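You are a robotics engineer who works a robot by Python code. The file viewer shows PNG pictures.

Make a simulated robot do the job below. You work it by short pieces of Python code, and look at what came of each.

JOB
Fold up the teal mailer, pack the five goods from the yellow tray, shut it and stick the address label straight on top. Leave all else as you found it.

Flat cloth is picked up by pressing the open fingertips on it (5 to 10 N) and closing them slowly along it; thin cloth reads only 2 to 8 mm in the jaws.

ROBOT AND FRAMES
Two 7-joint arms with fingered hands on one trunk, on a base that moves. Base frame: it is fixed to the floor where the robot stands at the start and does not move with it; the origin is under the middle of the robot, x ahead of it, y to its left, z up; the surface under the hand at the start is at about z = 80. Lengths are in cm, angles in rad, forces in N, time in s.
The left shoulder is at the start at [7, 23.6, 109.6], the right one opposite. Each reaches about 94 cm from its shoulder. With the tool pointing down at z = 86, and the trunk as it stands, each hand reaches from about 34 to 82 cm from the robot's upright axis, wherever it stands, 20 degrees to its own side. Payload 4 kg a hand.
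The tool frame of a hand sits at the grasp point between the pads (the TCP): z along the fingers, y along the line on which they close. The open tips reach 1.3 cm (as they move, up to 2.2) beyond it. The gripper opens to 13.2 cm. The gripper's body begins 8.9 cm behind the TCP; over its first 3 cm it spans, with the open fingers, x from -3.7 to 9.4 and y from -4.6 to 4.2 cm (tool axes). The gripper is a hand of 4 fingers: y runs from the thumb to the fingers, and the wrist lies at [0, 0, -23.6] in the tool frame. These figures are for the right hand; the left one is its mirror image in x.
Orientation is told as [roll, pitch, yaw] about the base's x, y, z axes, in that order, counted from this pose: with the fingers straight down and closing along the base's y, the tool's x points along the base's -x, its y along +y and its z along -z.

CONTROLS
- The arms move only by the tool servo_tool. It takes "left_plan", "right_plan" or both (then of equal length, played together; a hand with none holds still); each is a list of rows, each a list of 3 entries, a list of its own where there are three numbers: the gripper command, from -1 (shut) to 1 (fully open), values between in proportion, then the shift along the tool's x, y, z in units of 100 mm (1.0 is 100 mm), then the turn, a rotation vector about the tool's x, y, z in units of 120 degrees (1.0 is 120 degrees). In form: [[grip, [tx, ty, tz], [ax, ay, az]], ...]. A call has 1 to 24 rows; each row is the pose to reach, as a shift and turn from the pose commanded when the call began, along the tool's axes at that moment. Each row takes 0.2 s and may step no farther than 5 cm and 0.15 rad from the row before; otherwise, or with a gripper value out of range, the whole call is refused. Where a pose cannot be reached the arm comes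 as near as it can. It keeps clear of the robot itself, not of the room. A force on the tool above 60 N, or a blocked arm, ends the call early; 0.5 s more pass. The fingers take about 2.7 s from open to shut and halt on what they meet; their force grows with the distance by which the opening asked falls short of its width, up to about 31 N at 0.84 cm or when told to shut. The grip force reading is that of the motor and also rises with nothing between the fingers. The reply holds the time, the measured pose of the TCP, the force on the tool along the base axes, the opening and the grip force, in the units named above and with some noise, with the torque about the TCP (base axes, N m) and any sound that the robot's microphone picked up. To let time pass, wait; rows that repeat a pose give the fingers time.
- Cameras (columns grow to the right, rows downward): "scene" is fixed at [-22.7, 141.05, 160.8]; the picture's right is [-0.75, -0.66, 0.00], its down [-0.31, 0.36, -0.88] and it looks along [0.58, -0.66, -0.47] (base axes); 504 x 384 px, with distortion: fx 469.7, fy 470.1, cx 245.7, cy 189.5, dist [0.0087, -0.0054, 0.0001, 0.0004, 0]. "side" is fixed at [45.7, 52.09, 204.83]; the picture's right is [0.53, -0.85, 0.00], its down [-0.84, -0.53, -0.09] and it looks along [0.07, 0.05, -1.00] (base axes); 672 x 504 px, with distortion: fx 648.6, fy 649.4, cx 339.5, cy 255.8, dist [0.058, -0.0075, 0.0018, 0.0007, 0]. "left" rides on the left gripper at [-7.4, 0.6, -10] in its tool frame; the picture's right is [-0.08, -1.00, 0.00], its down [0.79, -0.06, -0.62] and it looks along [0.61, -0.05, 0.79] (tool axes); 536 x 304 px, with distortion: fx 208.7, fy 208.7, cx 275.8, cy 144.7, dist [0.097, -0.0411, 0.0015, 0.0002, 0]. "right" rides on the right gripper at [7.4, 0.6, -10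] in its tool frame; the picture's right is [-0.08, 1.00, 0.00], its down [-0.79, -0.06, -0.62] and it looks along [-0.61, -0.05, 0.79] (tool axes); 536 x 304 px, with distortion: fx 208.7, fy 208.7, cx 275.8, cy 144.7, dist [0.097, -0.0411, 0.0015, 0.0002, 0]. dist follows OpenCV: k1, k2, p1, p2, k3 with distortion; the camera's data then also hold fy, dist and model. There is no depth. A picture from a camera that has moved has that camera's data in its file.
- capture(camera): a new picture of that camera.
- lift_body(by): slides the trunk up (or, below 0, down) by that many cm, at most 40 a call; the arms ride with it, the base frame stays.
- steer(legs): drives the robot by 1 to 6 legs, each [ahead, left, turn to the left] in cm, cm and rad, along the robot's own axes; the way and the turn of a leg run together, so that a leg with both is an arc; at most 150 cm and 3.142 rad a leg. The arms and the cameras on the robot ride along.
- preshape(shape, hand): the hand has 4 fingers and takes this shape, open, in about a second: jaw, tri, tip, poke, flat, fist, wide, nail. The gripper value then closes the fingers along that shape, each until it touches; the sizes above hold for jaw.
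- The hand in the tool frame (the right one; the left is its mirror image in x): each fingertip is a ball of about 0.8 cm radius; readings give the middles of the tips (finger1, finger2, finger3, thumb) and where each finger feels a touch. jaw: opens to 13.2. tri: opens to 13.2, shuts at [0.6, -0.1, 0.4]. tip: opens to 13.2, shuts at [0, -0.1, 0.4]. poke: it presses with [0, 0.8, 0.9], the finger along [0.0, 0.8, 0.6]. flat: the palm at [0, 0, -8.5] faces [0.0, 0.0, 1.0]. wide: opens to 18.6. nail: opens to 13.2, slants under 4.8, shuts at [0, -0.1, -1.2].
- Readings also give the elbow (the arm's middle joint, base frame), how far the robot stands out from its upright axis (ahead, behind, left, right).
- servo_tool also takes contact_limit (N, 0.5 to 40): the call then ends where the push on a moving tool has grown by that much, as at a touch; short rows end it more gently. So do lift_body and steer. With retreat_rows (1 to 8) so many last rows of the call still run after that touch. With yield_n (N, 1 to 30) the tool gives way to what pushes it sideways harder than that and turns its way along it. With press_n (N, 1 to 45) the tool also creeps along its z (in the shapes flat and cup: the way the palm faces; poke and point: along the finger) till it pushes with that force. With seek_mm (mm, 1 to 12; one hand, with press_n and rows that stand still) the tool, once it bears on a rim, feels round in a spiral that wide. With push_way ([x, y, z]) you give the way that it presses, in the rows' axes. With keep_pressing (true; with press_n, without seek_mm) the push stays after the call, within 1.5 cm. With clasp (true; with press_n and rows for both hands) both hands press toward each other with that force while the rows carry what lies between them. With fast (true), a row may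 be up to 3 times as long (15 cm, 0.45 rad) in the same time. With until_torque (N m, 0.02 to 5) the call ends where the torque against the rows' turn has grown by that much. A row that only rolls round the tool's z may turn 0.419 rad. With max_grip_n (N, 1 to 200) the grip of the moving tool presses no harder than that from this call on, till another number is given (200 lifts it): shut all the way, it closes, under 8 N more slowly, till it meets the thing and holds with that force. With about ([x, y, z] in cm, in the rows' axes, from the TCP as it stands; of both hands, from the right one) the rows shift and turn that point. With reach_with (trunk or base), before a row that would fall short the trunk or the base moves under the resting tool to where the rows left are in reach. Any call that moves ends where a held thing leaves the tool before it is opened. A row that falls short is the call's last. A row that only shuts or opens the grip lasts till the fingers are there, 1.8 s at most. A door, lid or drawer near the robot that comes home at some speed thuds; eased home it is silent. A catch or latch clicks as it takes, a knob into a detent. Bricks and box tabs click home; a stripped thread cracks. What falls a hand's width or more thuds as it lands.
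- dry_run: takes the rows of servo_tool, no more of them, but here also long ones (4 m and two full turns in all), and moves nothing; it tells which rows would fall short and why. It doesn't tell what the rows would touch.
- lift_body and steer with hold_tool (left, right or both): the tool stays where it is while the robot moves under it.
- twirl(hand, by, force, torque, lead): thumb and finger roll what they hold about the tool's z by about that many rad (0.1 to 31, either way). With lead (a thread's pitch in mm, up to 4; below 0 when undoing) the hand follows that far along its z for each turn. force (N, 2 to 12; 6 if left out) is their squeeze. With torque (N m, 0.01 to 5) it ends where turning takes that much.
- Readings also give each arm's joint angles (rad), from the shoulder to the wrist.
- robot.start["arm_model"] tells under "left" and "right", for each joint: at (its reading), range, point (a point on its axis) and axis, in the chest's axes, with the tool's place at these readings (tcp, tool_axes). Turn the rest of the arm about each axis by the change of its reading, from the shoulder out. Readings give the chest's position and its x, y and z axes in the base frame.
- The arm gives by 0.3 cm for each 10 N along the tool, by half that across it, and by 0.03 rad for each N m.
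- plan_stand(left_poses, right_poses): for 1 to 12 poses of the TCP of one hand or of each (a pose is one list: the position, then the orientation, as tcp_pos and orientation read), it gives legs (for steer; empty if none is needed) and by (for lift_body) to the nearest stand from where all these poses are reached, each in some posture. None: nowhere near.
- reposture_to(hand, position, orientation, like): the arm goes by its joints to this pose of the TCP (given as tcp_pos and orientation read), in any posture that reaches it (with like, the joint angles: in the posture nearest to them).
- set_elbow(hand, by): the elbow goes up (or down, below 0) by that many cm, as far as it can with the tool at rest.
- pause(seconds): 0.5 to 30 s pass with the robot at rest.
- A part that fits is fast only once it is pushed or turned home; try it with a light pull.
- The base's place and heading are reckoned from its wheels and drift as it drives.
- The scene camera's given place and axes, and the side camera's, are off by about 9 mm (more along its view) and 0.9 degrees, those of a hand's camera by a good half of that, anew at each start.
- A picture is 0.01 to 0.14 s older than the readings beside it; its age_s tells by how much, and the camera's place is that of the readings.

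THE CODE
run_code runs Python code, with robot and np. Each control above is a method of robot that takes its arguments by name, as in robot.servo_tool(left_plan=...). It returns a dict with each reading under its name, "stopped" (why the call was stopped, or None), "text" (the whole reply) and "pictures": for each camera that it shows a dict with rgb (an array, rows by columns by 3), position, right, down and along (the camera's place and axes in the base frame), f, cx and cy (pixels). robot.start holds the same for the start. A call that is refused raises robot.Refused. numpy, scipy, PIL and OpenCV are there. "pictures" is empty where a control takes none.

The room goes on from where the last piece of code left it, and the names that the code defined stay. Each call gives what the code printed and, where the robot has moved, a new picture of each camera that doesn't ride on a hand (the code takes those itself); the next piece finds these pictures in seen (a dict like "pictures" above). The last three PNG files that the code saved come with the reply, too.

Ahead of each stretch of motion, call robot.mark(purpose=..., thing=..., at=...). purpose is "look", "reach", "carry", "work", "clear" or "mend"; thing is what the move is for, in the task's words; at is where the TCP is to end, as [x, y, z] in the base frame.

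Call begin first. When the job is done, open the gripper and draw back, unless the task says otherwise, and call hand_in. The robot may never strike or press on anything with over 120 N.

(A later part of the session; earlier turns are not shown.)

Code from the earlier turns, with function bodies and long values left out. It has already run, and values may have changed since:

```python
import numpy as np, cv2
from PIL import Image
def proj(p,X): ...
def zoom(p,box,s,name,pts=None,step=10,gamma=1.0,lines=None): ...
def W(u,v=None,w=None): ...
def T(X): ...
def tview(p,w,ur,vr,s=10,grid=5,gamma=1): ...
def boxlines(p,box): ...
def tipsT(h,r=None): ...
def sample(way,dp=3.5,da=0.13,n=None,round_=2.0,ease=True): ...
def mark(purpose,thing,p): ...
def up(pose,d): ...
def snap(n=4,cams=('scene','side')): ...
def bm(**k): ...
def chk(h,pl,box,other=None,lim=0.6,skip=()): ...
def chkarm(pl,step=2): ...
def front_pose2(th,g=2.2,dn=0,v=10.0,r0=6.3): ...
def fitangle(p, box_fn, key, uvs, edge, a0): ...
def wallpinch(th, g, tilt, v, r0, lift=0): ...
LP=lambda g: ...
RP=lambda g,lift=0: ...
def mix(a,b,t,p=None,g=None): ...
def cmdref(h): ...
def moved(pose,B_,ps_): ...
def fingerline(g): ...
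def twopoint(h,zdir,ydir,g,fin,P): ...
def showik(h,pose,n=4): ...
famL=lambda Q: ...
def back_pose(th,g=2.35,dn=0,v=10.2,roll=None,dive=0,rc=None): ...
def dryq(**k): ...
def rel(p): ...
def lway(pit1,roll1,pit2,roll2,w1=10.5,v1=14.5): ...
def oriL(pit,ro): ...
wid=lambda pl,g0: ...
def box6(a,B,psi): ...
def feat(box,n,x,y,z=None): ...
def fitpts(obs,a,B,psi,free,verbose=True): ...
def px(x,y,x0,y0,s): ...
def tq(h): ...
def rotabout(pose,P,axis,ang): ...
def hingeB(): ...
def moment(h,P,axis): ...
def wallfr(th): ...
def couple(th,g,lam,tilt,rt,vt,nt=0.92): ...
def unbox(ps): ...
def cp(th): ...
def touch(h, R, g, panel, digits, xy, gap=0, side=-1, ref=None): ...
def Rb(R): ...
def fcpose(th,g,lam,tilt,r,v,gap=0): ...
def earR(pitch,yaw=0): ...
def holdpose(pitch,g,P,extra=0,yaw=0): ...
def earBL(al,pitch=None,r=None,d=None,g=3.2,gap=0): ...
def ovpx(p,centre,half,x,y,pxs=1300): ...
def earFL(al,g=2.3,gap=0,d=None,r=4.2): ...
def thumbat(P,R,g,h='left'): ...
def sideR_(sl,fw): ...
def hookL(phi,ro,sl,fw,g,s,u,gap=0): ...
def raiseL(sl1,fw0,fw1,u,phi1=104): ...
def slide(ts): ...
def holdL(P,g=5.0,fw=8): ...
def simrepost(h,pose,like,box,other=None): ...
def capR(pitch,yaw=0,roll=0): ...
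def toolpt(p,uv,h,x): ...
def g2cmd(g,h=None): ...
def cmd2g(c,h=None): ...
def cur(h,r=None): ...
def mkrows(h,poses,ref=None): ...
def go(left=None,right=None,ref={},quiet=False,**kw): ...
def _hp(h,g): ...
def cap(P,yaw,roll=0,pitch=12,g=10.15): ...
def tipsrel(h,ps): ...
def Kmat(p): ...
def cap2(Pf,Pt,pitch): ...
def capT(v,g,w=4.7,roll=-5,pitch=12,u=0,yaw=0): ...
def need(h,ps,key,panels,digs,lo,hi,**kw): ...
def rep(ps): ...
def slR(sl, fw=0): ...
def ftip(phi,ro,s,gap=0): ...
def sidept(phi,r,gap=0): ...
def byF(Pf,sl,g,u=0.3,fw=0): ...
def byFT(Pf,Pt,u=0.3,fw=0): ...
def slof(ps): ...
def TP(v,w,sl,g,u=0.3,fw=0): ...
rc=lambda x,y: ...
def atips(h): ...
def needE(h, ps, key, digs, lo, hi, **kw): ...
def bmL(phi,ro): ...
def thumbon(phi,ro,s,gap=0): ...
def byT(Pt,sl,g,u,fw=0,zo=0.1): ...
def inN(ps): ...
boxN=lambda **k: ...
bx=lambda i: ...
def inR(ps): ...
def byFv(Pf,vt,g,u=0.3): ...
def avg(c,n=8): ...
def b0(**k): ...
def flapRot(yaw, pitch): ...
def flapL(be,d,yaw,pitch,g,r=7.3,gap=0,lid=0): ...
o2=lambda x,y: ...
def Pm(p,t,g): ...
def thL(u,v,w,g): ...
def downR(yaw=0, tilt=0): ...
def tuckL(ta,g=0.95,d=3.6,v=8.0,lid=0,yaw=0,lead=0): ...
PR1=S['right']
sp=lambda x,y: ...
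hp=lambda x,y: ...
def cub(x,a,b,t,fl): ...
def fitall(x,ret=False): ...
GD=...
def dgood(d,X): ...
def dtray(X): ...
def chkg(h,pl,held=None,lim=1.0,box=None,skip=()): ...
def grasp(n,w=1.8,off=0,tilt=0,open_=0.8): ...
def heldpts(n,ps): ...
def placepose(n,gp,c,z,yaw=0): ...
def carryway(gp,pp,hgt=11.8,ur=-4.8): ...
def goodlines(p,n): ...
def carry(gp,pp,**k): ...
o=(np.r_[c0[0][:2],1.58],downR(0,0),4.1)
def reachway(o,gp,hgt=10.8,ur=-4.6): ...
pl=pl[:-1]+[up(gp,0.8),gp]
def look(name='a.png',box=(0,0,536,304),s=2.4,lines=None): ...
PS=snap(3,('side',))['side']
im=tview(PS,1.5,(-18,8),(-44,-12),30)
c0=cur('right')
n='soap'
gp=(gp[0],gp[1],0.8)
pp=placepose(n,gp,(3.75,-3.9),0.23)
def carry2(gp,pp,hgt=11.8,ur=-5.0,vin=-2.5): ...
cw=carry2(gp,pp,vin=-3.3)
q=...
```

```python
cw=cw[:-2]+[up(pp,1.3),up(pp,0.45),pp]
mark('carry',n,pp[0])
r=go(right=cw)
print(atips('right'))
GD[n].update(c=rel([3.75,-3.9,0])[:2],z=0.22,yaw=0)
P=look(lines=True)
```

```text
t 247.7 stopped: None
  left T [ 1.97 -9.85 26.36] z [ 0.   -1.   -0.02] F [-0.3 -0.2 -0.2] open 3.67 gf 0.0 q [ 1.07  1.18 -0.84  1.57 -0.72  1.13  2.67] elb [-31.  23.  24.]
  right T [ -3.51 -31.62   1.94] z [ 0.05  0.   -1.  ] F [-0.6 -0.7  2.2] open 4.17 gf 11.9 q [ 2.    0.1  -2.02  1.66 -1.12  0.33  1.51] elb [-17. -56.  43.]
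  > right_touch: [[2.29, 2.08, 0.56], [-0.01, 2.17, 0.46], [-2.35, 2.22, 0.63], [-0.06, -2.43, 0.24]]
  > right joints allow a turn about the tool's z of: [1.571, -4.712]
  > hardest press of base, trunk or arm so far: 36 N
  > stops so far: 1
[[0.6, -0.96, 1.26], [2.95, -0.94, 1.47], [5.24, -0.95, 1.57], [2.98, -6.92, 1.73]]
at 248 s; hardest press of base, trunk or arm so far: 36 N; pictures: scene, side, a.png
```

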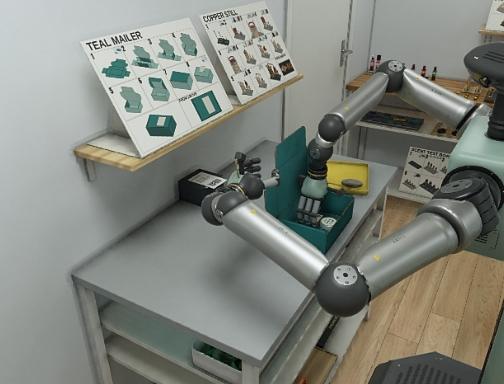

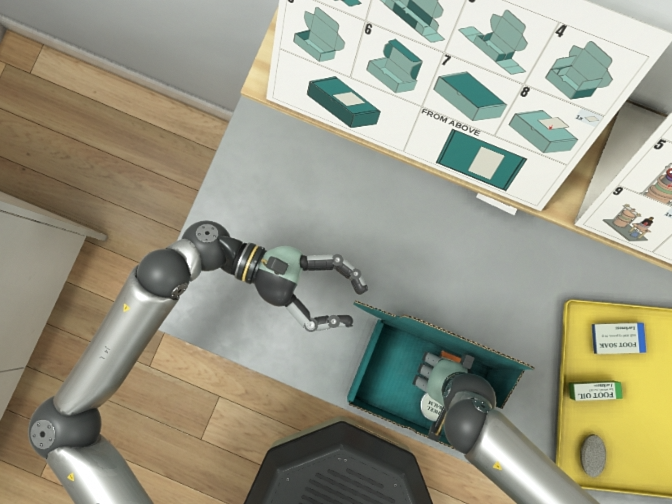

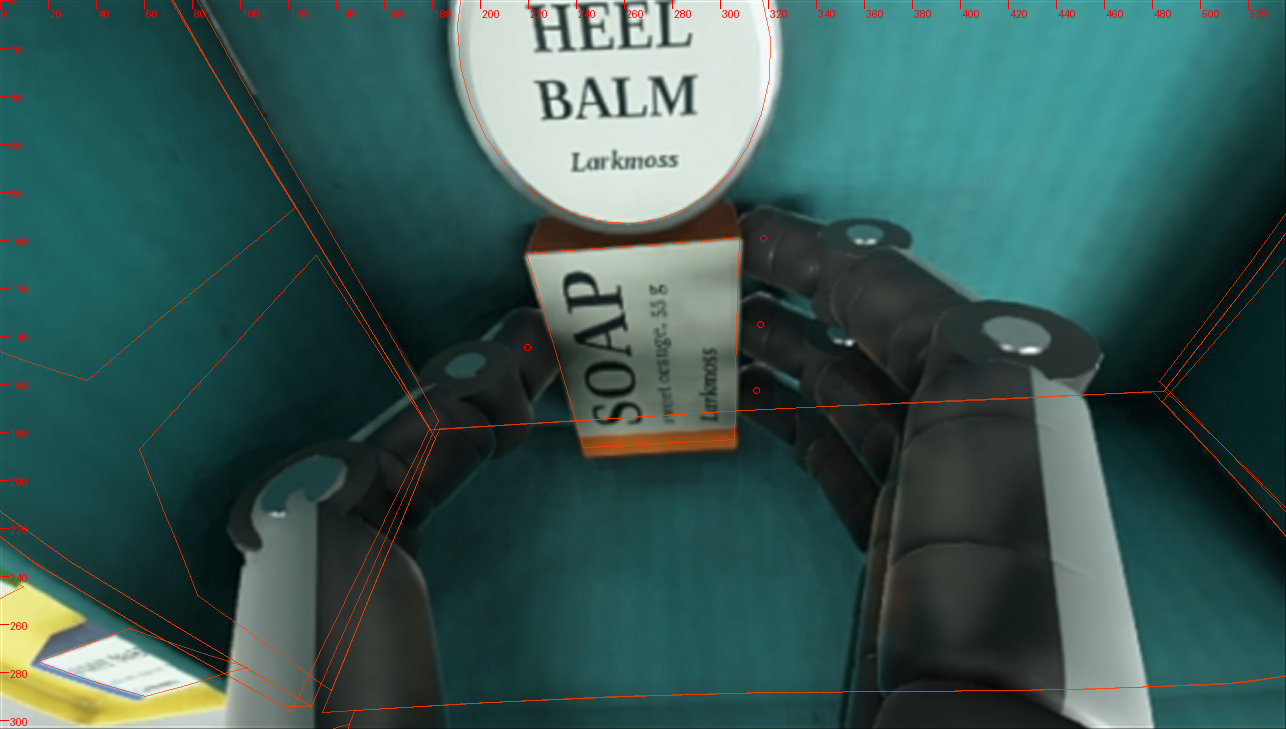

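```python
c0=cur('right'); o=(c0[0],c0[1],3.8)
n='foot soak'; gp=grasp(n,w=1.98,open_=0.75)
def reach2(o,gp,hgt=10.8,ur=-5.0):
    b=unbox(o)[0]; Rv=downR(0,0)
    way=[up(o,0.1),up(o,2.5),(rel([min(b[0],0)-.6,max(b[1],-3.3)-.3,hgt-3.3]),Rv,o[2]),(rel([ur,min(-7,b[1]-3),hgt]),Rv,o[2]),(rel([ur,-19,hgt]),Rv,gp[2]),(gp[0]+[-.5,.5,5.5],gp[1],gp[2]),up(gp,0.7)]
    return [up(o,0.1)]+sample(way,dp=4.2,da=.14,round_=3)+[gp]
pl=reach2(o,gp)
chkg('right',pl[2:],skip=(n,)); print(dryq(right=pl))
for q in pl: print(unbox(q)[0].round(1),end='')
```

```text
goods: [(-0.8, 15, 'fo', 'tray'), (-0.7, 15, 'foT', 'tray'), (-0.6, 15, 'fm', 'tray'), (-0.3, 14, 'fmT', 'tray'), (-0.2, 15, 'fc', 'tray'), (0.1, 15, 'fcT', 'tray')]
right 16 rows; near: [(0.7, 15, 'fcT', 'table'), (0.7, 15, 'fmT', 'table'), (0.7, 15, 'foT', 'table'), (0.8, 15, 'thT', 'table')]
every row is in reach
[ 2.9 -3.8  2. ][ 2.6 -3.8  4.1][-0.2 -3.9  7.1][-3.2 -5.6  9.5][-4.9 -9.1 10.8][ -5.  -13.3  10.8][ -4.8 -17.5  10.8][ -2.7 -20.   10.5][  0.6 -21.4  10.1][  3.8 -22.8   9.7][  7.  -24.2   9.3][ 10.3 -25.6   8.9][ 13.5 -27.    8.5][ 16.7 -28.4   8.1][ 19.8 -29.8   7.5][ 21.7 -30.7   4.8][ 21.9 -31.    2.7][ 21.9 -31.    2. ]
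at 248 s; hardest press of base, trunk or arm so far: 36 N; pictures: scene, side
```

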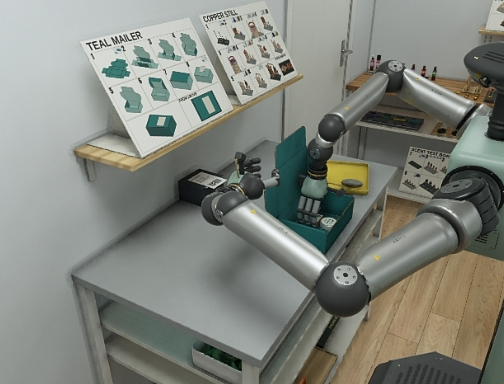

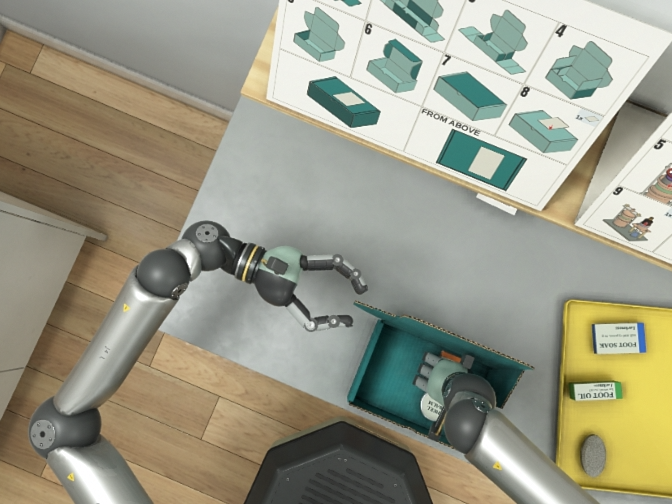

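```python
PS=snap(8,('side',))['side']
a=tview(PS,2.0,(8,28),(-68,-44),26,grid=2); b=tview(PR1,2.0,(8,28),(-74,-50),26,grid=2)
im=Image.new('RGB',(a.width+b.width,a.height)); im.paste(a,(0,0)); im.paste(b,(a.width,0)); im.save('a.png')
print(T(PS['position']),T(PR1['position']))
print(np.array(fingerline(4.2)).round(2))
```

```text
[  0.103  -8.709 124.919] [ -3.926 -62.737  24.61 ]
[[ 2.6  -9.2 ]
 [ 5.6  -4.85]
 [ 5.06 -1.56]
 [ 4.2   0.5 ]]
at 248 s; hardest press of base, trunk or arm so far: 36 N; pictures: a.png
```

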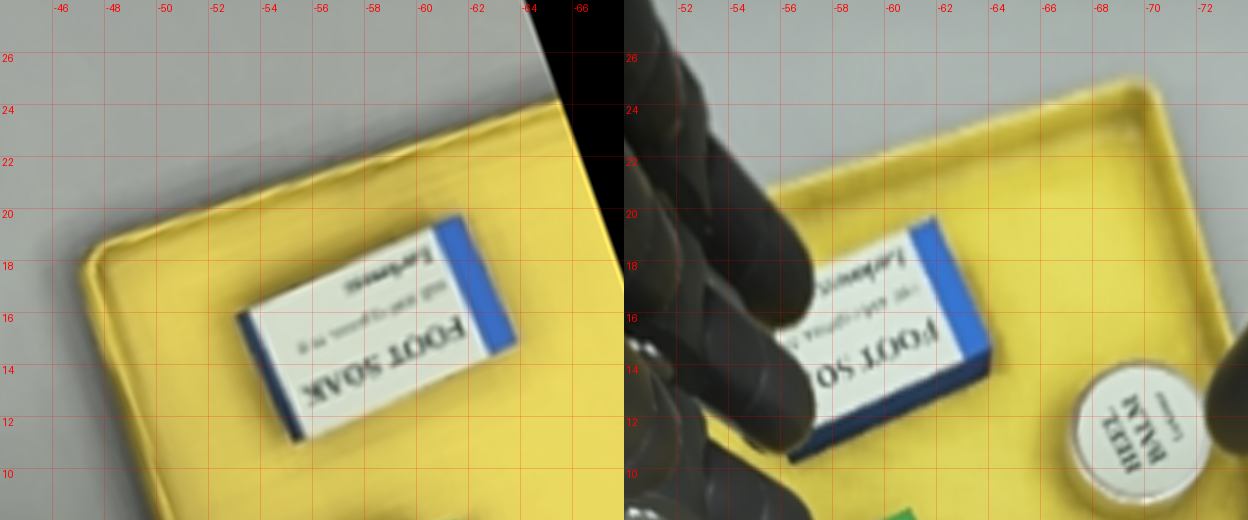

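```python
TRAYC=np.array([[18.55,-47.1],[-13.7,-57.3],[-6.6,-80.3],[25.55,-70.2]])
def dtray(X):
    best=np.full(len(X),99.)
    for i in range(4):
        a,b=TRAYC[i],TRAYC[(i+1)%4]; t=np.clip((X[:,:2]-a)@(b-a)/((b-a)@(b-a)),0,1)
        dd=np.maximum(np.linalg.norm(X[:,:2]-a-t[:,None]*(b-a),axis=1)-0.6,0)
        best=np.minimum(best,np.hypot(dd,np.maximum(X[:,2]-1.85,0)))
    return best
gp=grasp(n,w=1.98,off=-0.3,open_=0.6); gp=up(gp,[-.1,-.05,0])
pl=reach2(o,gp)
chkg('right',pl[2:]); 
mark('clear','soap',up(o,8)[0])
r=go(right=[o,o]); print(atips('right'))
mark('reach',n,gp[0])
r=go(right=pl[:-1]); print(tipsT('right').round(2))
P=look()
```

```text
goods: [(0.4, 15, 'fo', 'tray'), (0.5, 15, 'fcT', 'foot soak'), (0.5, 15, 'fmT', 'foot soak'), (0.5, 15, 'foT', 'foot soak'), (0.7, 15, 'fm', 'tray'), (0.7, 15, 'thT', 'foot soak'), (0.8, 15, 'fc', 'foot soak'), (0.8, 15, 'fm', 'foot soak'), (0.8, 15, 'fo', 'foot soak'), (0.8, 15, 'foT', 'tray')]
right 16 rows; near: [(0.7, 15, 'fcT', 'table'), (0.7, 15, 'fmT', 'table'), (0.7, 15, 'foT', 'table'), (0.8, 15, 'thT', 'table')]
t 249.6 stopped: None
  left T [ 2.01 -9.84 26.35] z [ 0.   -1.   -0.02] F [ 0.  -0.4 -0.3] open 3.67 gf 0.1 q [ 1.07  1.18 -0.84  1.57 -0.72  1.13  2.67] elb [-31.  23.  24.]
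  right T [ -3.39 -31.41   1.85] z [ 0.05  0.   -1.  ] F [-0.1  0.2  2.3] open 6.04 gf 0.0 q [ 2.    0.1  -2.02  1.66 -1.12  0.34  1.51] elb [-17. -56.  43.]
  > left_mean force: [-0.15, 0.01, 0.13]
  > right_mean force: [-0.21, -0.51, 1.91]
  > right_touch: [[2.79, 4.28, 1.39], -, -, -]
  > right joints allow a turn about the tool's z of: [1.571, -4.712]
  > hardest press of base, trunk or arm so far: 36 N
  > stops so far: 1
[[0.79, 0.53, 1.32], [3.08, 0.15, 1.36], [5.26, 0.24, 1.42], [3.08, -7.44, 1.43]]
t 254.1 stopped: None
  left T [ 2.02 -9.84 26.35] z [ 0.   -1.   -0.02] F [-0.6  0.7 -0.3] open 3.67 gf 0.1 q [ 1.06  1.18 -0.84  1.57 -0.72  1.13  2.67] elb [-31.  23.  24.]
  right T [ 15.07 -58.79   2.71] z [ 0.   -0.01 -1.  ] F [ 0.  -0.9 -0.1] open 6.27 gf 0.1 q [ 1.83  0.15 -2.4   0.66 -1.25  0.76  1.63] elb [-16. -59.  37.]
  > right joints allow a turn about the tool's z of: [1.571, -4.712]
  > hardest press of base, trunk or arm so far: 36 N
  > stops so far: 1
[[ 17.78 -55.09   2.17]
 [ 18.62 -57.27   2.22]
 [ 19.69 -59.25   2.18]
 [ 11.39 -60.52   2.32]]
at 254 s; hardest press of base, trunk or arm so far: 36 N; pictures: scene, side, a.png
```

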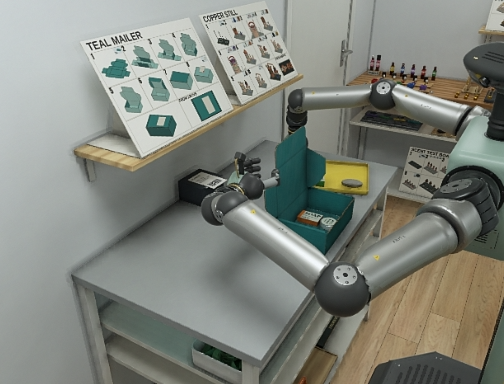

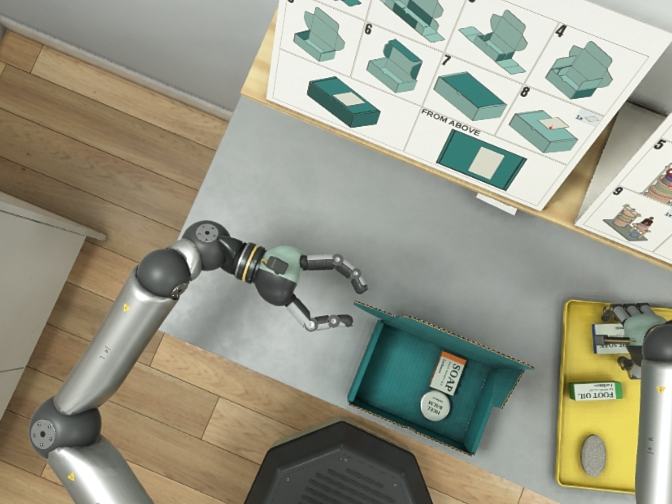

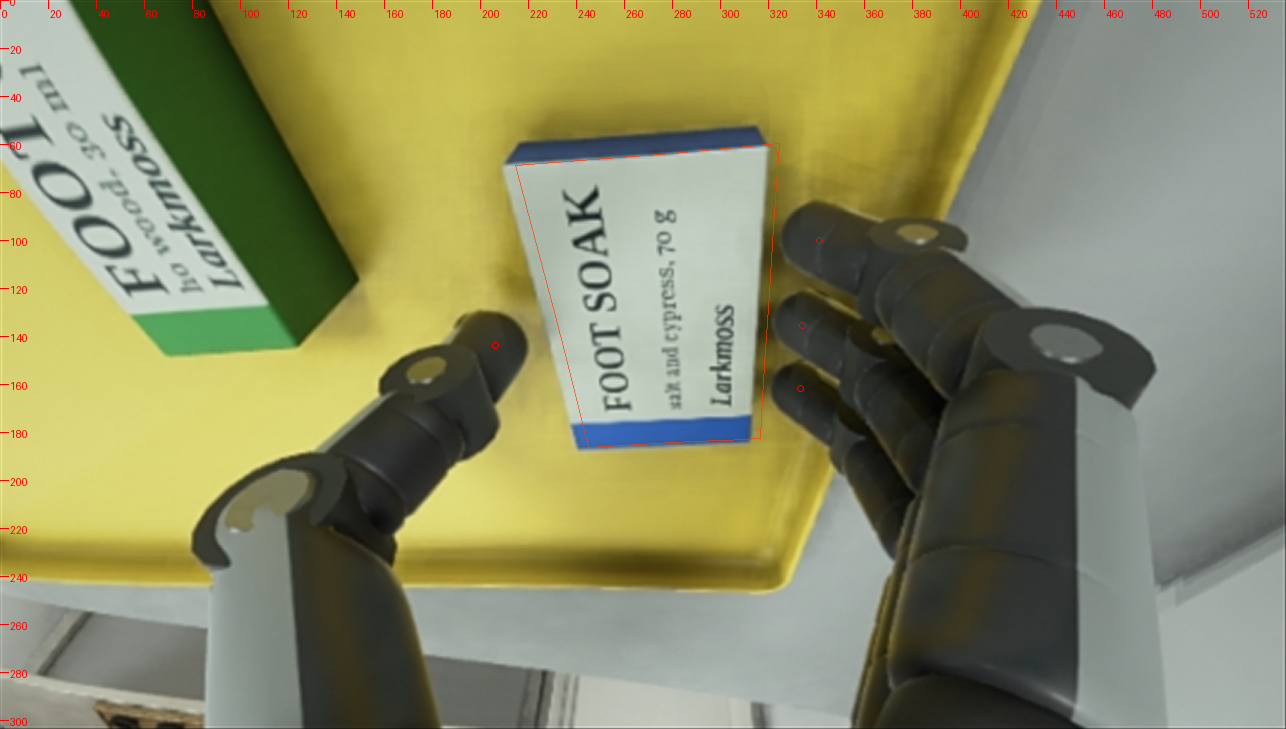

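```python
c0=cur('right'); q=(np.r_[c0[0][:2]-[0.05,0.02],1.97],c0[1],c0[2])
r=go(right=[q]+[(q[0],q[1],0.8)]*3,max_grip_n=12)
print(tipsT('right').round(2))
P=look(box=(140,40,400,220),s=4)
GD[n]['c']=GD[n]['c']-0.2*np.array([.908,.418])
gp=cur('right'); gp=(gp[0],gp[1],0.8)
pp=placepose(n,gp,(1.7,4.0),0.2); print(unbox(pp)[0])
cw=carry2(gp,pp,vin=3.5); 
chkg('right',[(p,R,3.5) for p,R,g in cw],held=heldpts(n,gp))
for q in cw: print(unbox(q)[0].round(1),end='')
print(dryq(right=cw))
```

```text
t 255.6 stopped: None
  left T [ 2.03 -9.84 26.34] z [ 0.   -1.   -0.02] F [ 1.6 -0.8 -0.1] open 3.67 gf 0.0 q [ 1.06  1.18 -0.84  1.57 -0.72  1.13  2.67] elb [-31.  23.  24.]
  right T [ 14.94 -58.82   2.  ] z [-0.   -0.01 -1.  ] F [0.3 0.5 0.2] open 5.01 gf 12.1 q [ 1.82  0.16 -2.39  0.67 -1.24  0.74  1.64] elb [-15. -60.  36.]
  > left_mean force: [-0.06, -0.08, -0.12]
  > right_mean force: [0.16, 0.41, 0.55]
  > right_touch: [[2.25, 2.74, 0.54], [0.05, 2.59, 0.46], [-2.22, 2.7, 0.5], [0.03, -2.71, 0.28]]
  > right joints allow a turn about the tool's z of: [1.571, -4.712]
  > hardest press of base, trunk or arm so far: 36 N
  > stops so far: 1
[[ 17.05 -55.28   1.5 ]
 [ 17.92 -57.36   1.5 ]
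 [ 18.88 -59.5    1.47]
 [ 11.78 -60.26   1.74]]
[1.496 3.785 1.65 ]
  goods: [(-0.0, 18, 'HELD', 'floor'), (0.3, 18, 'th', 'soap'), (0.8, 18, 'thT', 'soap')]
right 19 rows; near: [(0.1, 18, 'fcT', 'floor'), (0.1, 18, 'fmT', 'floor'), (0.1, 18, 'foT', 'floor'), (0.2, 18, 'thT', 'floor'), (0.3, 18, 'fcT', 'table'), (0.3, 18, 'fmT', 'table'), (0.3, 18, 'foT', 'table'), (0.5, 18, 'thT', 'table'), (0.7, 18, 'fc', 'floor'), (0.7, 18, 'fm', 'floor')]
[ 21.4 -31.    2.7][ 21.3 -31.    4.8][ 19.1 -30.    6.9][ 15.9 -28.6   7.6][ 12.7 -27.2   8.3][  9.4 -25.8   8.9][  6.2 -24.4   9.6][  3.  -23.   10.2][ -0.3 -21.6  10.9][ -3.4 -20.   11.5][ -5.  -16.9  11.8][ -5.  -12.7  11.8][-4.9 -8.5 11.7][-3.7 -4.6 10.8][-1.8 -1.2  9.4][0.1 2.2 7.8][1.4 3.8 4.3][1.5 3.8 2.2][1.5 3.8 1.6]every row is in reach
at 256 s; hardest press of base, trunk or arm so far: 36 N; pictures: scene, side, a.png
```

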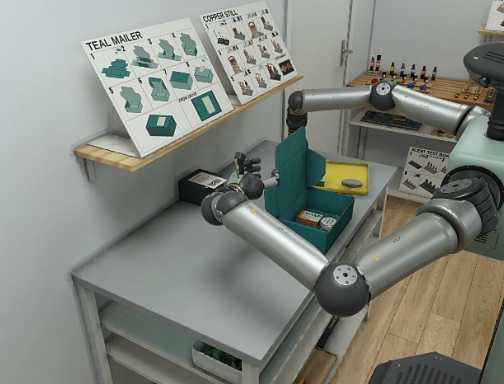

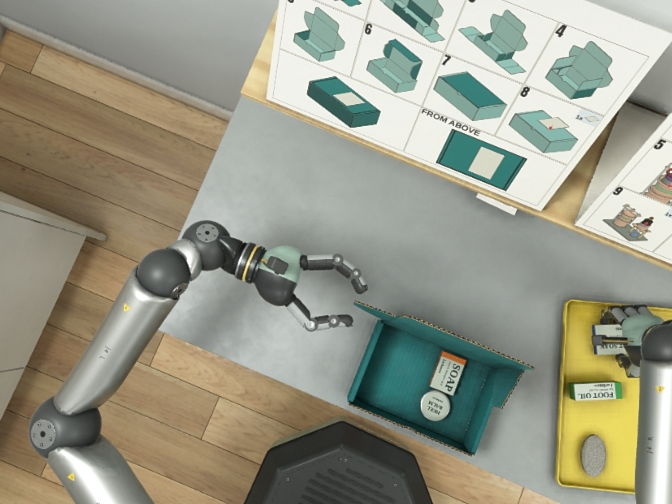

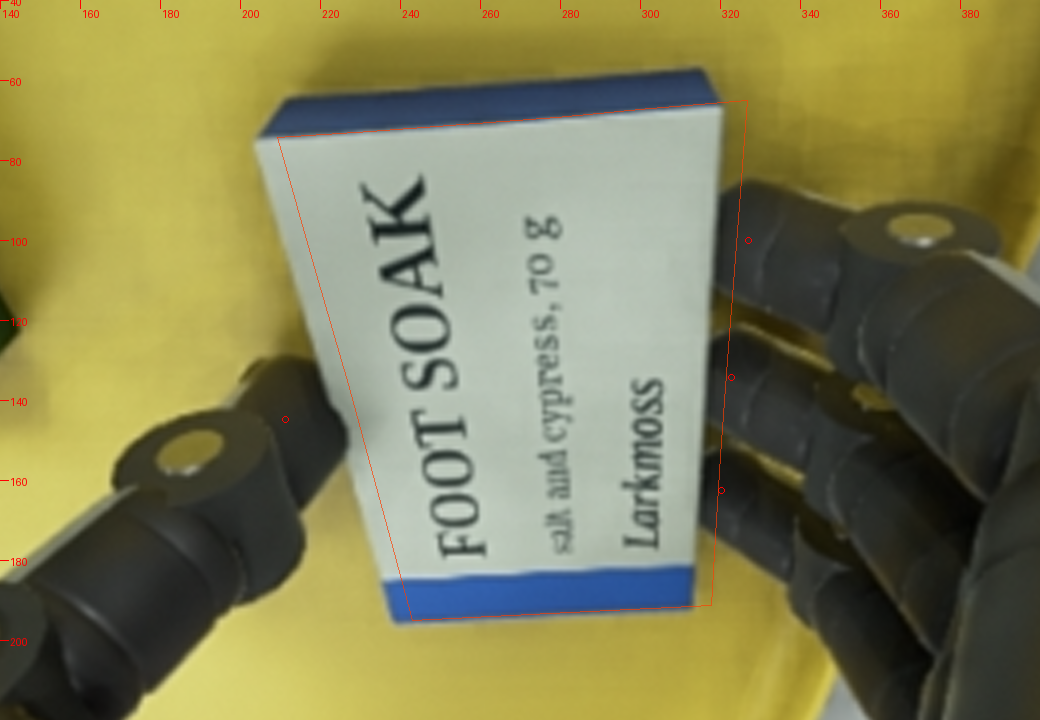

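```python
pp=(rel([1.8,4.1,1.68]),pp[1],0.8)
cw=carry2(gp,pp,vin=3.7); cw=cw[:-2]+[up(pp,1.2),up(pp,0.4),pp]
chkg('right',[(p,R,3.5) for p,R,g in cw],held=heldpts(n,gp))
mark('carry',n,pp[0])
r=go(right=cw)
print(atips('right'))
GD[n].update(c=rel([2.05,4.1,0])[:2],z=0.22,yaw=0)
P=look(lines=True)
```

```text
goods: [(0.0, 20, 'HELD', 'floor'), (0.6, 20, 'th', 'soap')]
right 21 rows; near: [(0.1, 20, 'fcT', 'floor'), (0.1, 20, 'fmT', 'floor'), (0.2, 20, 'foT', 'floor'), (0.3, 20, 'thT', 'floor'), (0.4, 20, 'fcT', 'table'), (0.4, 20, 'fmT', 'table'), (0.4, 20, 'foT', 'table'), (0.5, 20, 'thT', 'table'), (0.6, 19, 'fc', 'innerL'), (0.6, 19, 'fm', 'innerL')]
t 260.2 stopped: None
  left T [ 1.98 -9.86 26.36] z [ 0.   -1.   -0.02] F [-0.5 -0.6  0.5] open 3.67 gf 0.0 q [ 1.07  1.18 -0.84  1.57 -0.72  1.12  2.67] elb [-31.  23.  24.]
  right T [ -4.47 -23.56   1.73] z [ 0.01 -0.   -1.  ] F [-0.1 -0.1  5.4] open 5.0 gf 12.0 q [ 1.98 -0.12 -2.01  1.46 -1.13  0.44  1.55] elb [-17. -49.  42.]
  > right_touch: [[2.29, 2.79, 0.47], [-0.03, 2.71, 0.55], [-2.36, 2.61, 0.44], [0.02, -2.84, 0.34]]
  > right joints allow a turn about the tool's z of: [1.571, -2.443]
  > hardest press of base, trunk or arm so far: 36 N
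  > stops so far: 1
[[-0.36, 7.56, 1.2], [1.89, 7.59, 1.24], [4.24, 7.56, 1.21], [1.92, 0.8, 1.46]]
at 260 s; hardest press of base, trunk or arm so far: 36 N; pictures: scene, side, a.png
```

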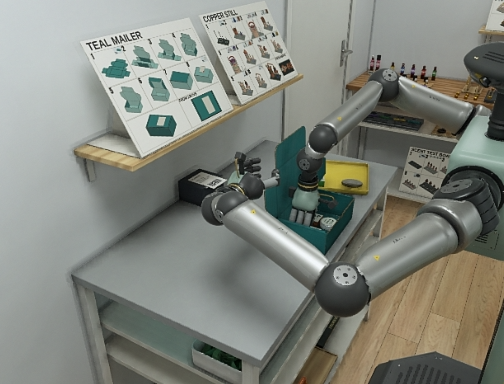

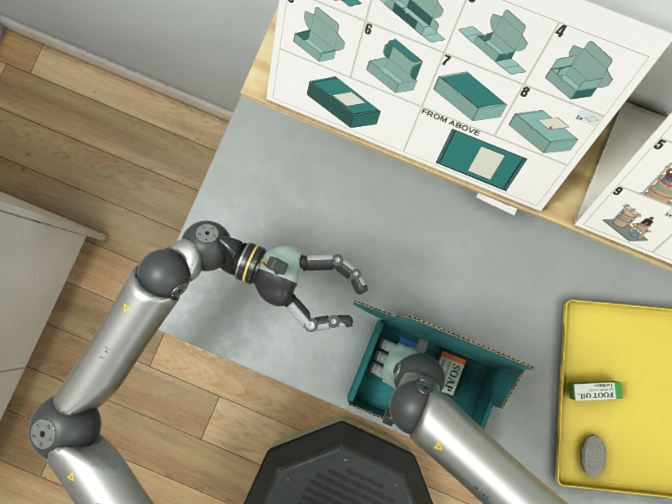

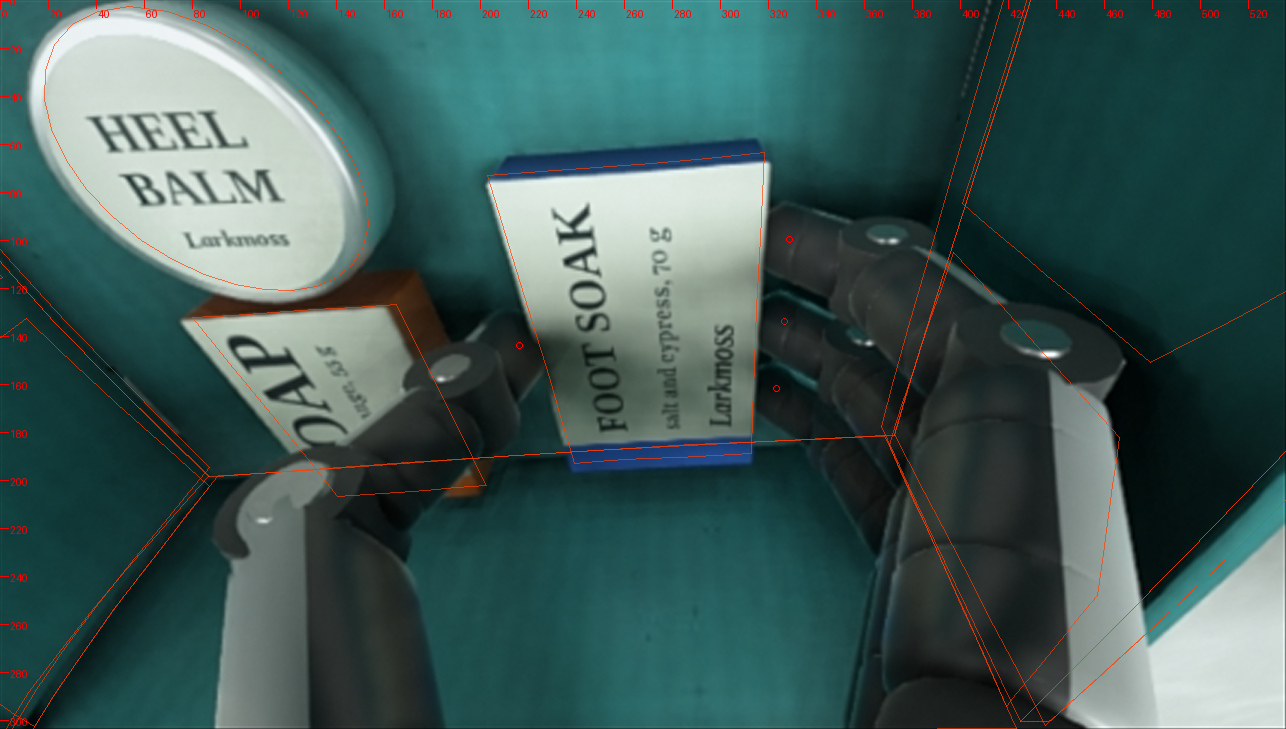

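```python
GD['foot soak']['c']=rel([2.2,4.2,0])[:2]
c0=cur('right'); o=(c0[0]+[0,0,0.05],c0[1],3.85)
n='foot oil'; gp=grasp(n,w=2.6,open_=0.8); gp=up(gp,[-.12,-.05,0])
pl=reach2(o,gp)
chkg('right',pl[2:]); 
mark('clear','foot soak',up(o,8)[0])
r=go(right=[o,o],quiet=True); print(atips('right'))
mark('reach',n,gp[0])
r=go(right=pl); print(tipsT('right').round(2))
P=look()
```

```text
goods: [(0.7, 17, 'fcT', 'foot oil'), (0.7, 17, 'fmT', 'foot oil'), (0.7, 17, 'foT', 'foot oil'), (0.9, 16, 'thT', 'foot oil')]
right 18 rows; near: []
[[-0.38, 8.16, 1.28], [1.94, 8.13, 1.33], [4.34, 7.98, 1.29], [1.97, 0.25, 1.43]]
t 268.0 stopped: None
  left T [ 2.01 -9.86 26.36] z [ 0.01 -1.   -0.02] F [ 0.1 -0.4 -0.1] open 3.67 gf 0.2 q [ 1.07  1.18 -0.84  1.57 -0.72  1.13  2.67] elb [-32.  23.  24.]
  right T [  4.74 -57.85   2.43] z [-0.  0. -1.] F [ 0.2  0.4 -0.3] open 4.35 gf 0.1 q [ 1.99  0.53 -2.17  1.44 -1.23  0.4   1.95] elb [-21. -71.  41.]
  > right joints allow a turn about the tool's z of: [1.047, -5.061]
  > hardest press of base, trunk or arm so far: 36 N
  > stops so far: 1
[[  6.49 -54.51   1.93]
 [  7.4  -56.58   1.95]
 [  8.48 -58.66   2.  ]
 [  1.94 -59.23   1.98]]
at 268 s; hardest press of base, trunk or arm so far: 36 N; pictures: scene, side, a.png
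```

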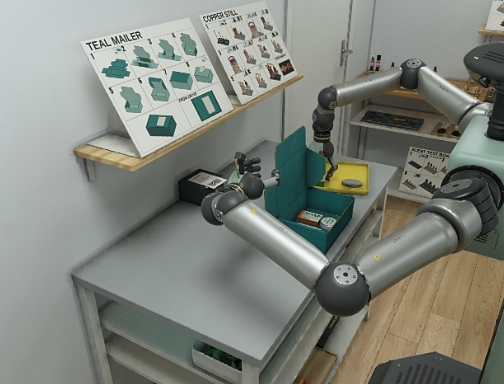

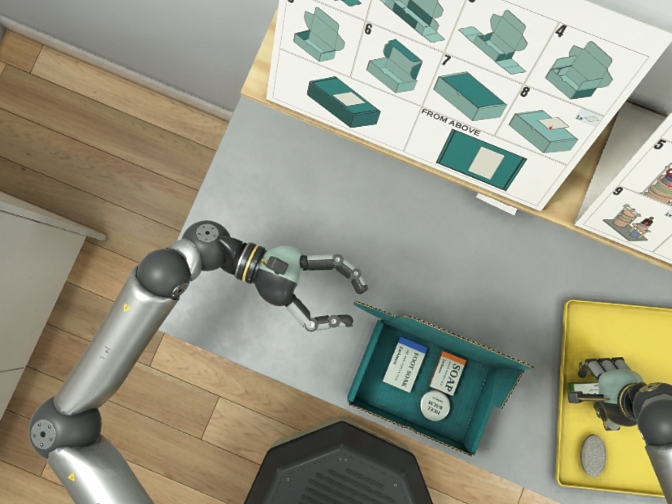

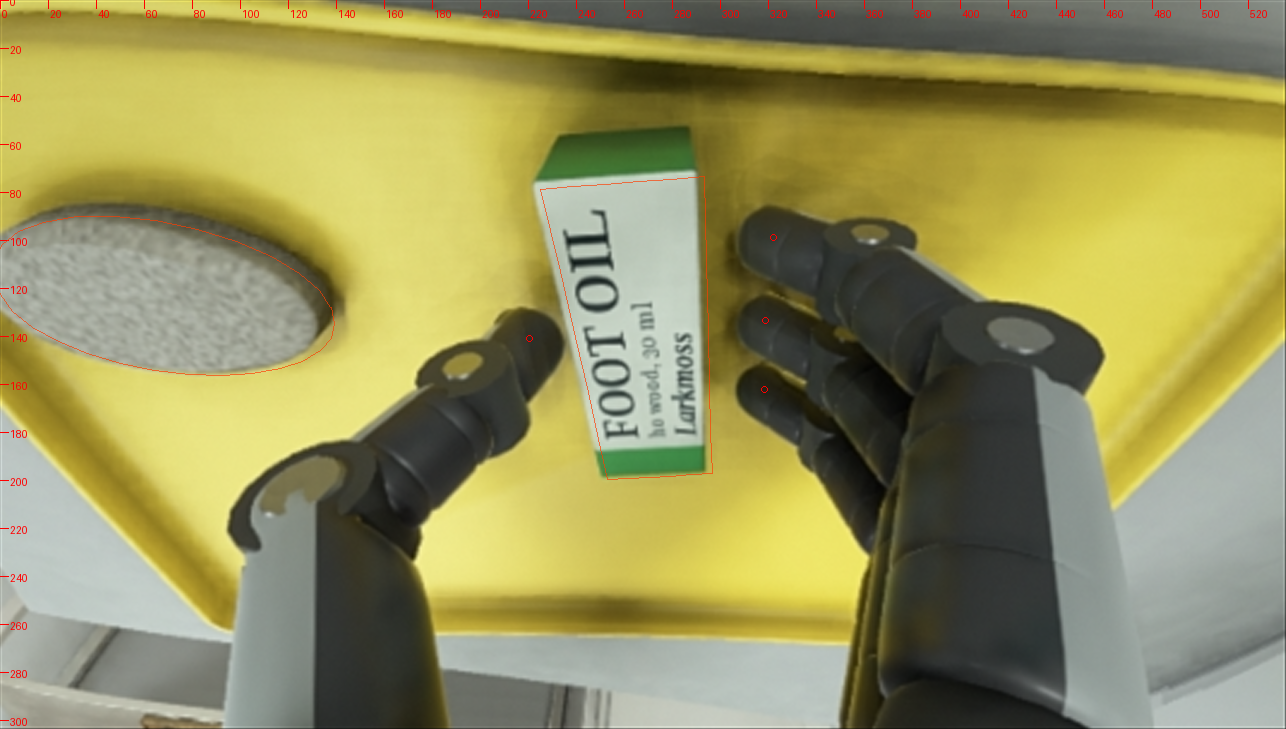

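```python
PP=snap(4,('right','side')); c0=cur('right'); q=up(c0,[-.15,-.07,0])
r=go(right=[(q[0],q[1],0.8)]*3,max_grip_n=12)
print(tipsT('right').round(2))
a=tview(PP['right'],2.2,(-12,-1),(-66.5,-56.5),50,grid=1); b=tview(PP['side'],2.2,(-12,-1),(-66.5,-56.5),50,grid=1)
im=Image.new('RGB',(a.width+b.width,a.height)); im.paste(a,(0,0)); im.paste(b,(a.width,0)); im.save('a.png'); print(T(PP['right']['position']))
GD[n]['c']=GD[n]['c']-0.15*np.array([.904,.427])
gp=cur('right'); gp=(gp[0],gp[1],0.8)
pp=placepose(n,gp,(2.1,4.4),1.63); print(unbox(pp)[0])
cw=carry2(gp,pp,vin=3.9,hgt=12.2); cw=cw[:-2]+[up(pp,1.2),up(pp,0.4),pp]
chkg('right',[(p,R,2.3) for p,R,g in cw],held=heldpts(n,gp))
print(dryq(right=cw))
```

```text
t 269.1 stopped: None
  left T [ 2.01 -9.85 26.35] z [ 0.01 -1.   -0.02] F [-0.7  0.2 -0.9] open 3.67 gf 0.0 q [ 1.07  1.18 -0.84  1.57 -0.72  1.13  2.67] elb [-32.  23.  24.]
  right T [  4.7  -57.99   2.51] z [-0.  0. -1.] F [0.1 0.7 0.1] open 2.68 gf 11.3 q [ 1.99  0.53 -2.17  1.44 -1.23  0.4   1.96] elb [-21. -71.  41.]
  > left_mean force: [0.0, -0.05, -0.31]
  > right_mean force: [0.23, 0.01, 0.1]
  > right_touch: [[2.32, 1.38, 0.51], [0.04, 1.42, 0.67], [-2.3, 1.3, 0.65], [0.01, -1.57, 0.51]]
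  > right joints allow a turn about the tool's z of: [1.047, -5.061]
  > hardest press of base, trunk or arm so far: 36 N
  > stops so far: 1
[[  5.58 -55.04   2.01]
 [  6.63 -57.1    1.84]
 [  7.45 -59.27   1.99]
 [  2.5  -59.05   2.13]]
[  2.307 -50.682  12.38 ]
[2.24  4.523 3.59 ]
  goods: [(0.0, 19, 'HELD', 'foot soak'), (0.7, 19, 'fcT', 'foot soak'), (0.7, 19, 'fmT', 'foot soak'), (0.7, 19, 'foT', 'foot soak'), (0.8, 19, 'thT', 'foot soak')]
right 20 rows; near: [(0.5, 17, 'pod', 'lid'), (0.8, 19, 'fc', 'innerL'), (0.8, 19, 'fc', 'spineL'), (0.8, 19, 'fm', 'innerL'), (0.8, 19, 'fm', 'spineL'), (0.8, 19, 'fo', 'innerL'), (0.8, 19, 'fo', 'spineL')]
every row is in reach
at 269 s; hardest press of base, trunk or arm so far: 36 N; pictures: scene, side, a.png
```

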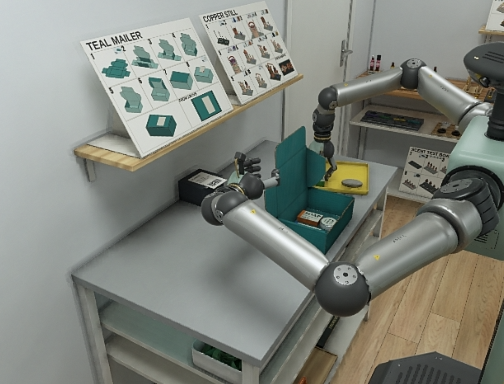

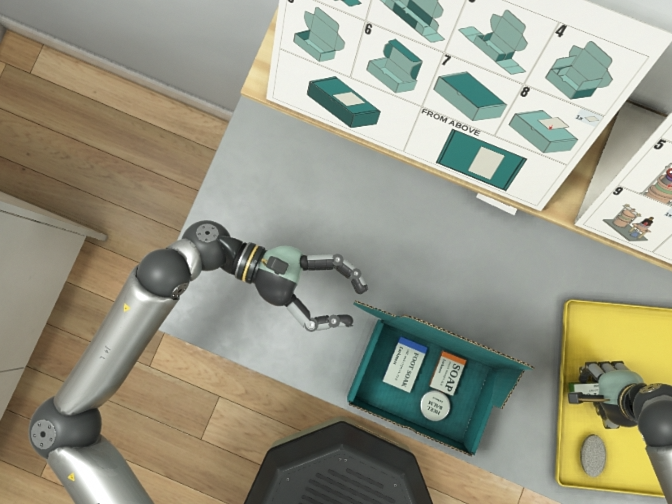

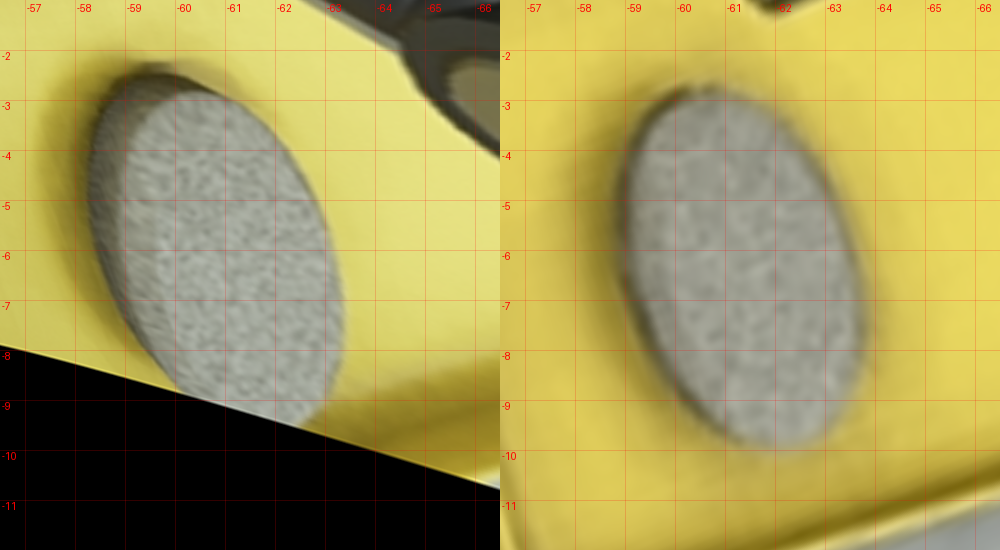

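```python
pp=(rel([2.0,4.35,3.62]),pp[1],0.8)
cw=carry2(gp,pp,vin=3.9,hgt=12.2); cw=cw[:-2]+[up(pp,1.2),up(pp,0.4),pp]
mark('carry',n,pp[0])
r=go(right=cw)
print(atips('right'))
GD[n].update(c=rel([1.9,4.25,0])[:2],z=1.6,yaw=0)
P=look(lines=True)
```

```text
t 273.4 stopped: None
  left T [ 1.95 -9.86 26.37] z [ 0.   -1.   -0.02] F [-0.1  0.4 -0.1] open 3.67 gf 0.1 q [ 1.06  1.18 -0.84  1.57 -0.72  1.12  2.67] elb [-31.  23.  24.]
  right T [ -4.41 -23.42   3.77] z [ 0. -0. -1.] F [ 1.  -2.1  7.7] open 2.67 gf 11.8 q [ 2.02 -0.13 -2.    1.45 -1.13  0.49  1.55] elb [-18. -49.  44.]
  > right_touch: [[2.29, 1.44, 0.53], [0.04, 1.38, 0.45], [-2.26, 1.36, 0.48], [0.03, -1.59, 0.29]]
  > right joints allow a turn about the tool's z of: [1.571, -2.443]
  > hardest press of base, trunk or arm so far: 36 N
  > stops so far: 1
[[-0.29, 6.42, 3.25], [2.03, 6.36, 3.3], [4.36, 6.38, 3.31], [1.96, 2.13, 3.47]]
at 273 s; hardest press of base, trunk or arm so far: 36 N; pictures: scene, side, a.png
```

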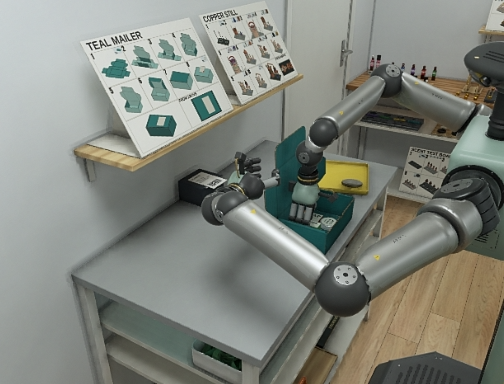

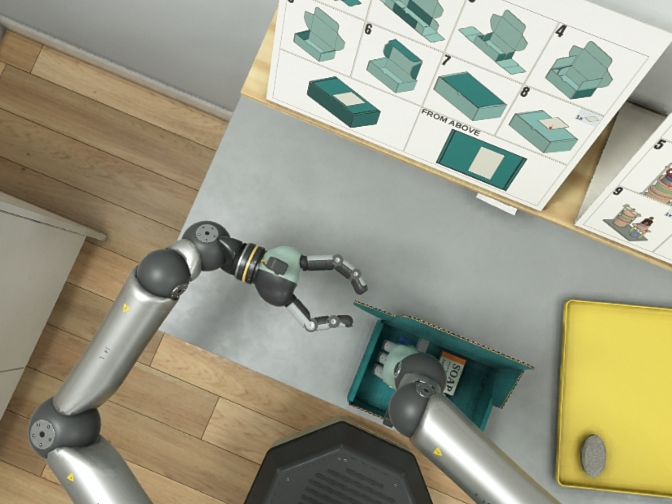

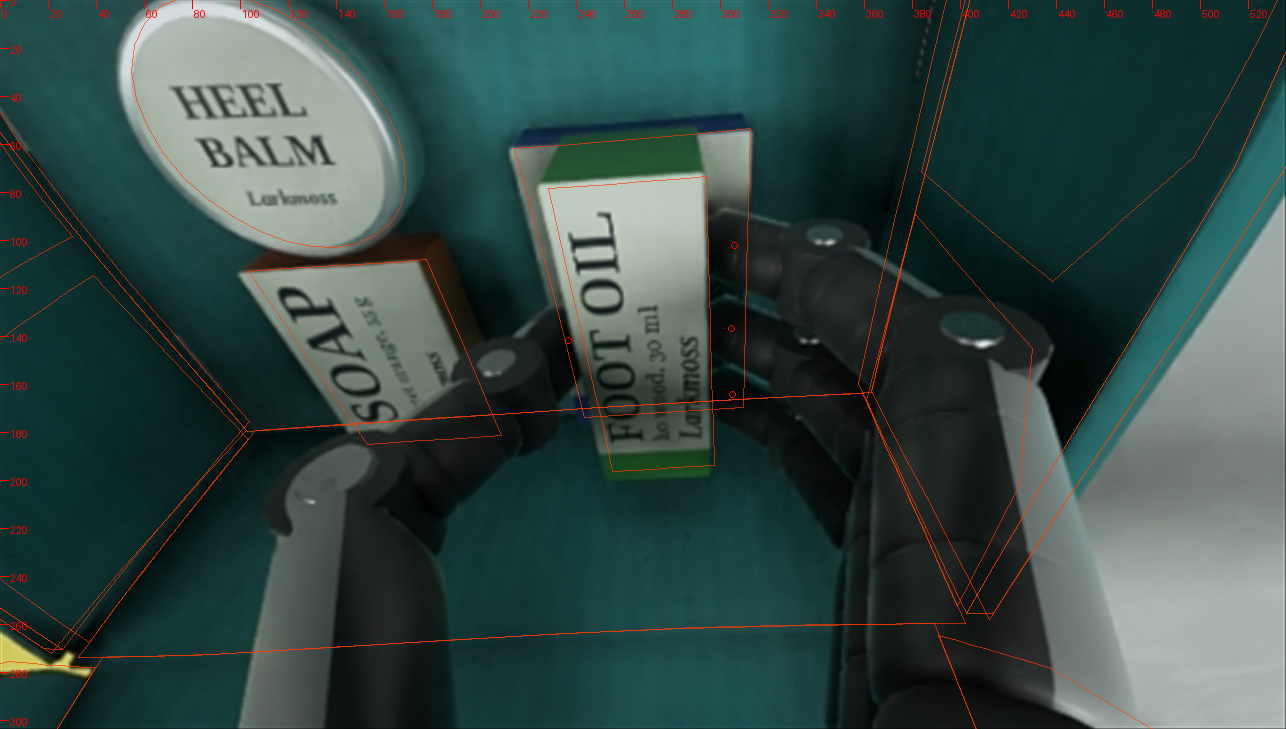

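```python
GD['foot oil'].update(c=rel([2.05,4.2,0])[:2],z=1.68)
GD['pumice'].update(c=np.array([-6.33,-61.42]),yaw=19,L=7.6,Wd=4.65,H=1.5)
c0=cur('right'); o=(c0[0]+[0,-.05,0.25],c0[1],2.9)
n='pumice'; gp=grasp(n,w=2.0,open_=0.8)
pl=reach2(o,gp)
chkg('right',pl[2:]); 
mark('clear','foot oil',up(o,8)[0])
r=go(right=[o,o],quiet=True); print(atips('right'))
mark('reach',n,gp[0])
r=go(right=pl); print(tipsT('right').round(2))
P=look()
```

```text
goods: [(0.4, 12, 'fo', 'tray'), (0.5, 12, 'fm', 'tray'), (0.6, 12, 'fc', 'tray'), (0.8, 11, 'fmT', 'pumice'), (0.8, 12, 'fmT', 'tray'), (0.8, 12, 'foT', 'tray'), (0.8, 12, 'thT', 'pumice'), (0.9, 12, 'fcT', 'tray')]
right 13 rows; near: [(0.7, 12, 'fcT', 'table'), (0.7, 12, 'fmT', 'table'), (0.7, 12, 'foT', 'table'), (0.8, 12, 'thT', 'table')]
[[-0.4, 6.59, 3.33], [1.92, 6.65, 3.39], [4.31, 6.61, 3.34], [1.99, 1.91, 3.51]]
t 278.0 stopped: None
  left T [ 2.01 -9.88 26.34] z [ 0.   -1.   -0.02] F [-0.2  0.7  0.1] open 3.67 gf 0.0 q [ 1.07  1.18 -0.84  1.57 -0.72  1.13  2.67] elb [-31.  23.  24.]
  right T [ -6.22 -61.53   1.89] z [ 0.    0.01 -1.  ] F [-0.1  0.1  0.4] open 5.93 gf 0.0 q [ 2.13  0.82 -2.24  1.92 -1.21  0.27  0.64] elb [-28. -79.  42.]
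  > right joints allow a turn about the tool's z of: [2.443, -3.665]
  > hardest press of base, trunk or arm so far: 36 N
  > stops so far: 1
[[ -9.59 -58.65   1.4 ]
 [ -7.43 -58.     1.45]
 [ -5.33 -57.19   1.35]
 [ -4.91 -65.24   1.55]]
at 278 s; hardest press of base, trunk or arm so far: 36 N; pictures: scene, side, a.png
```

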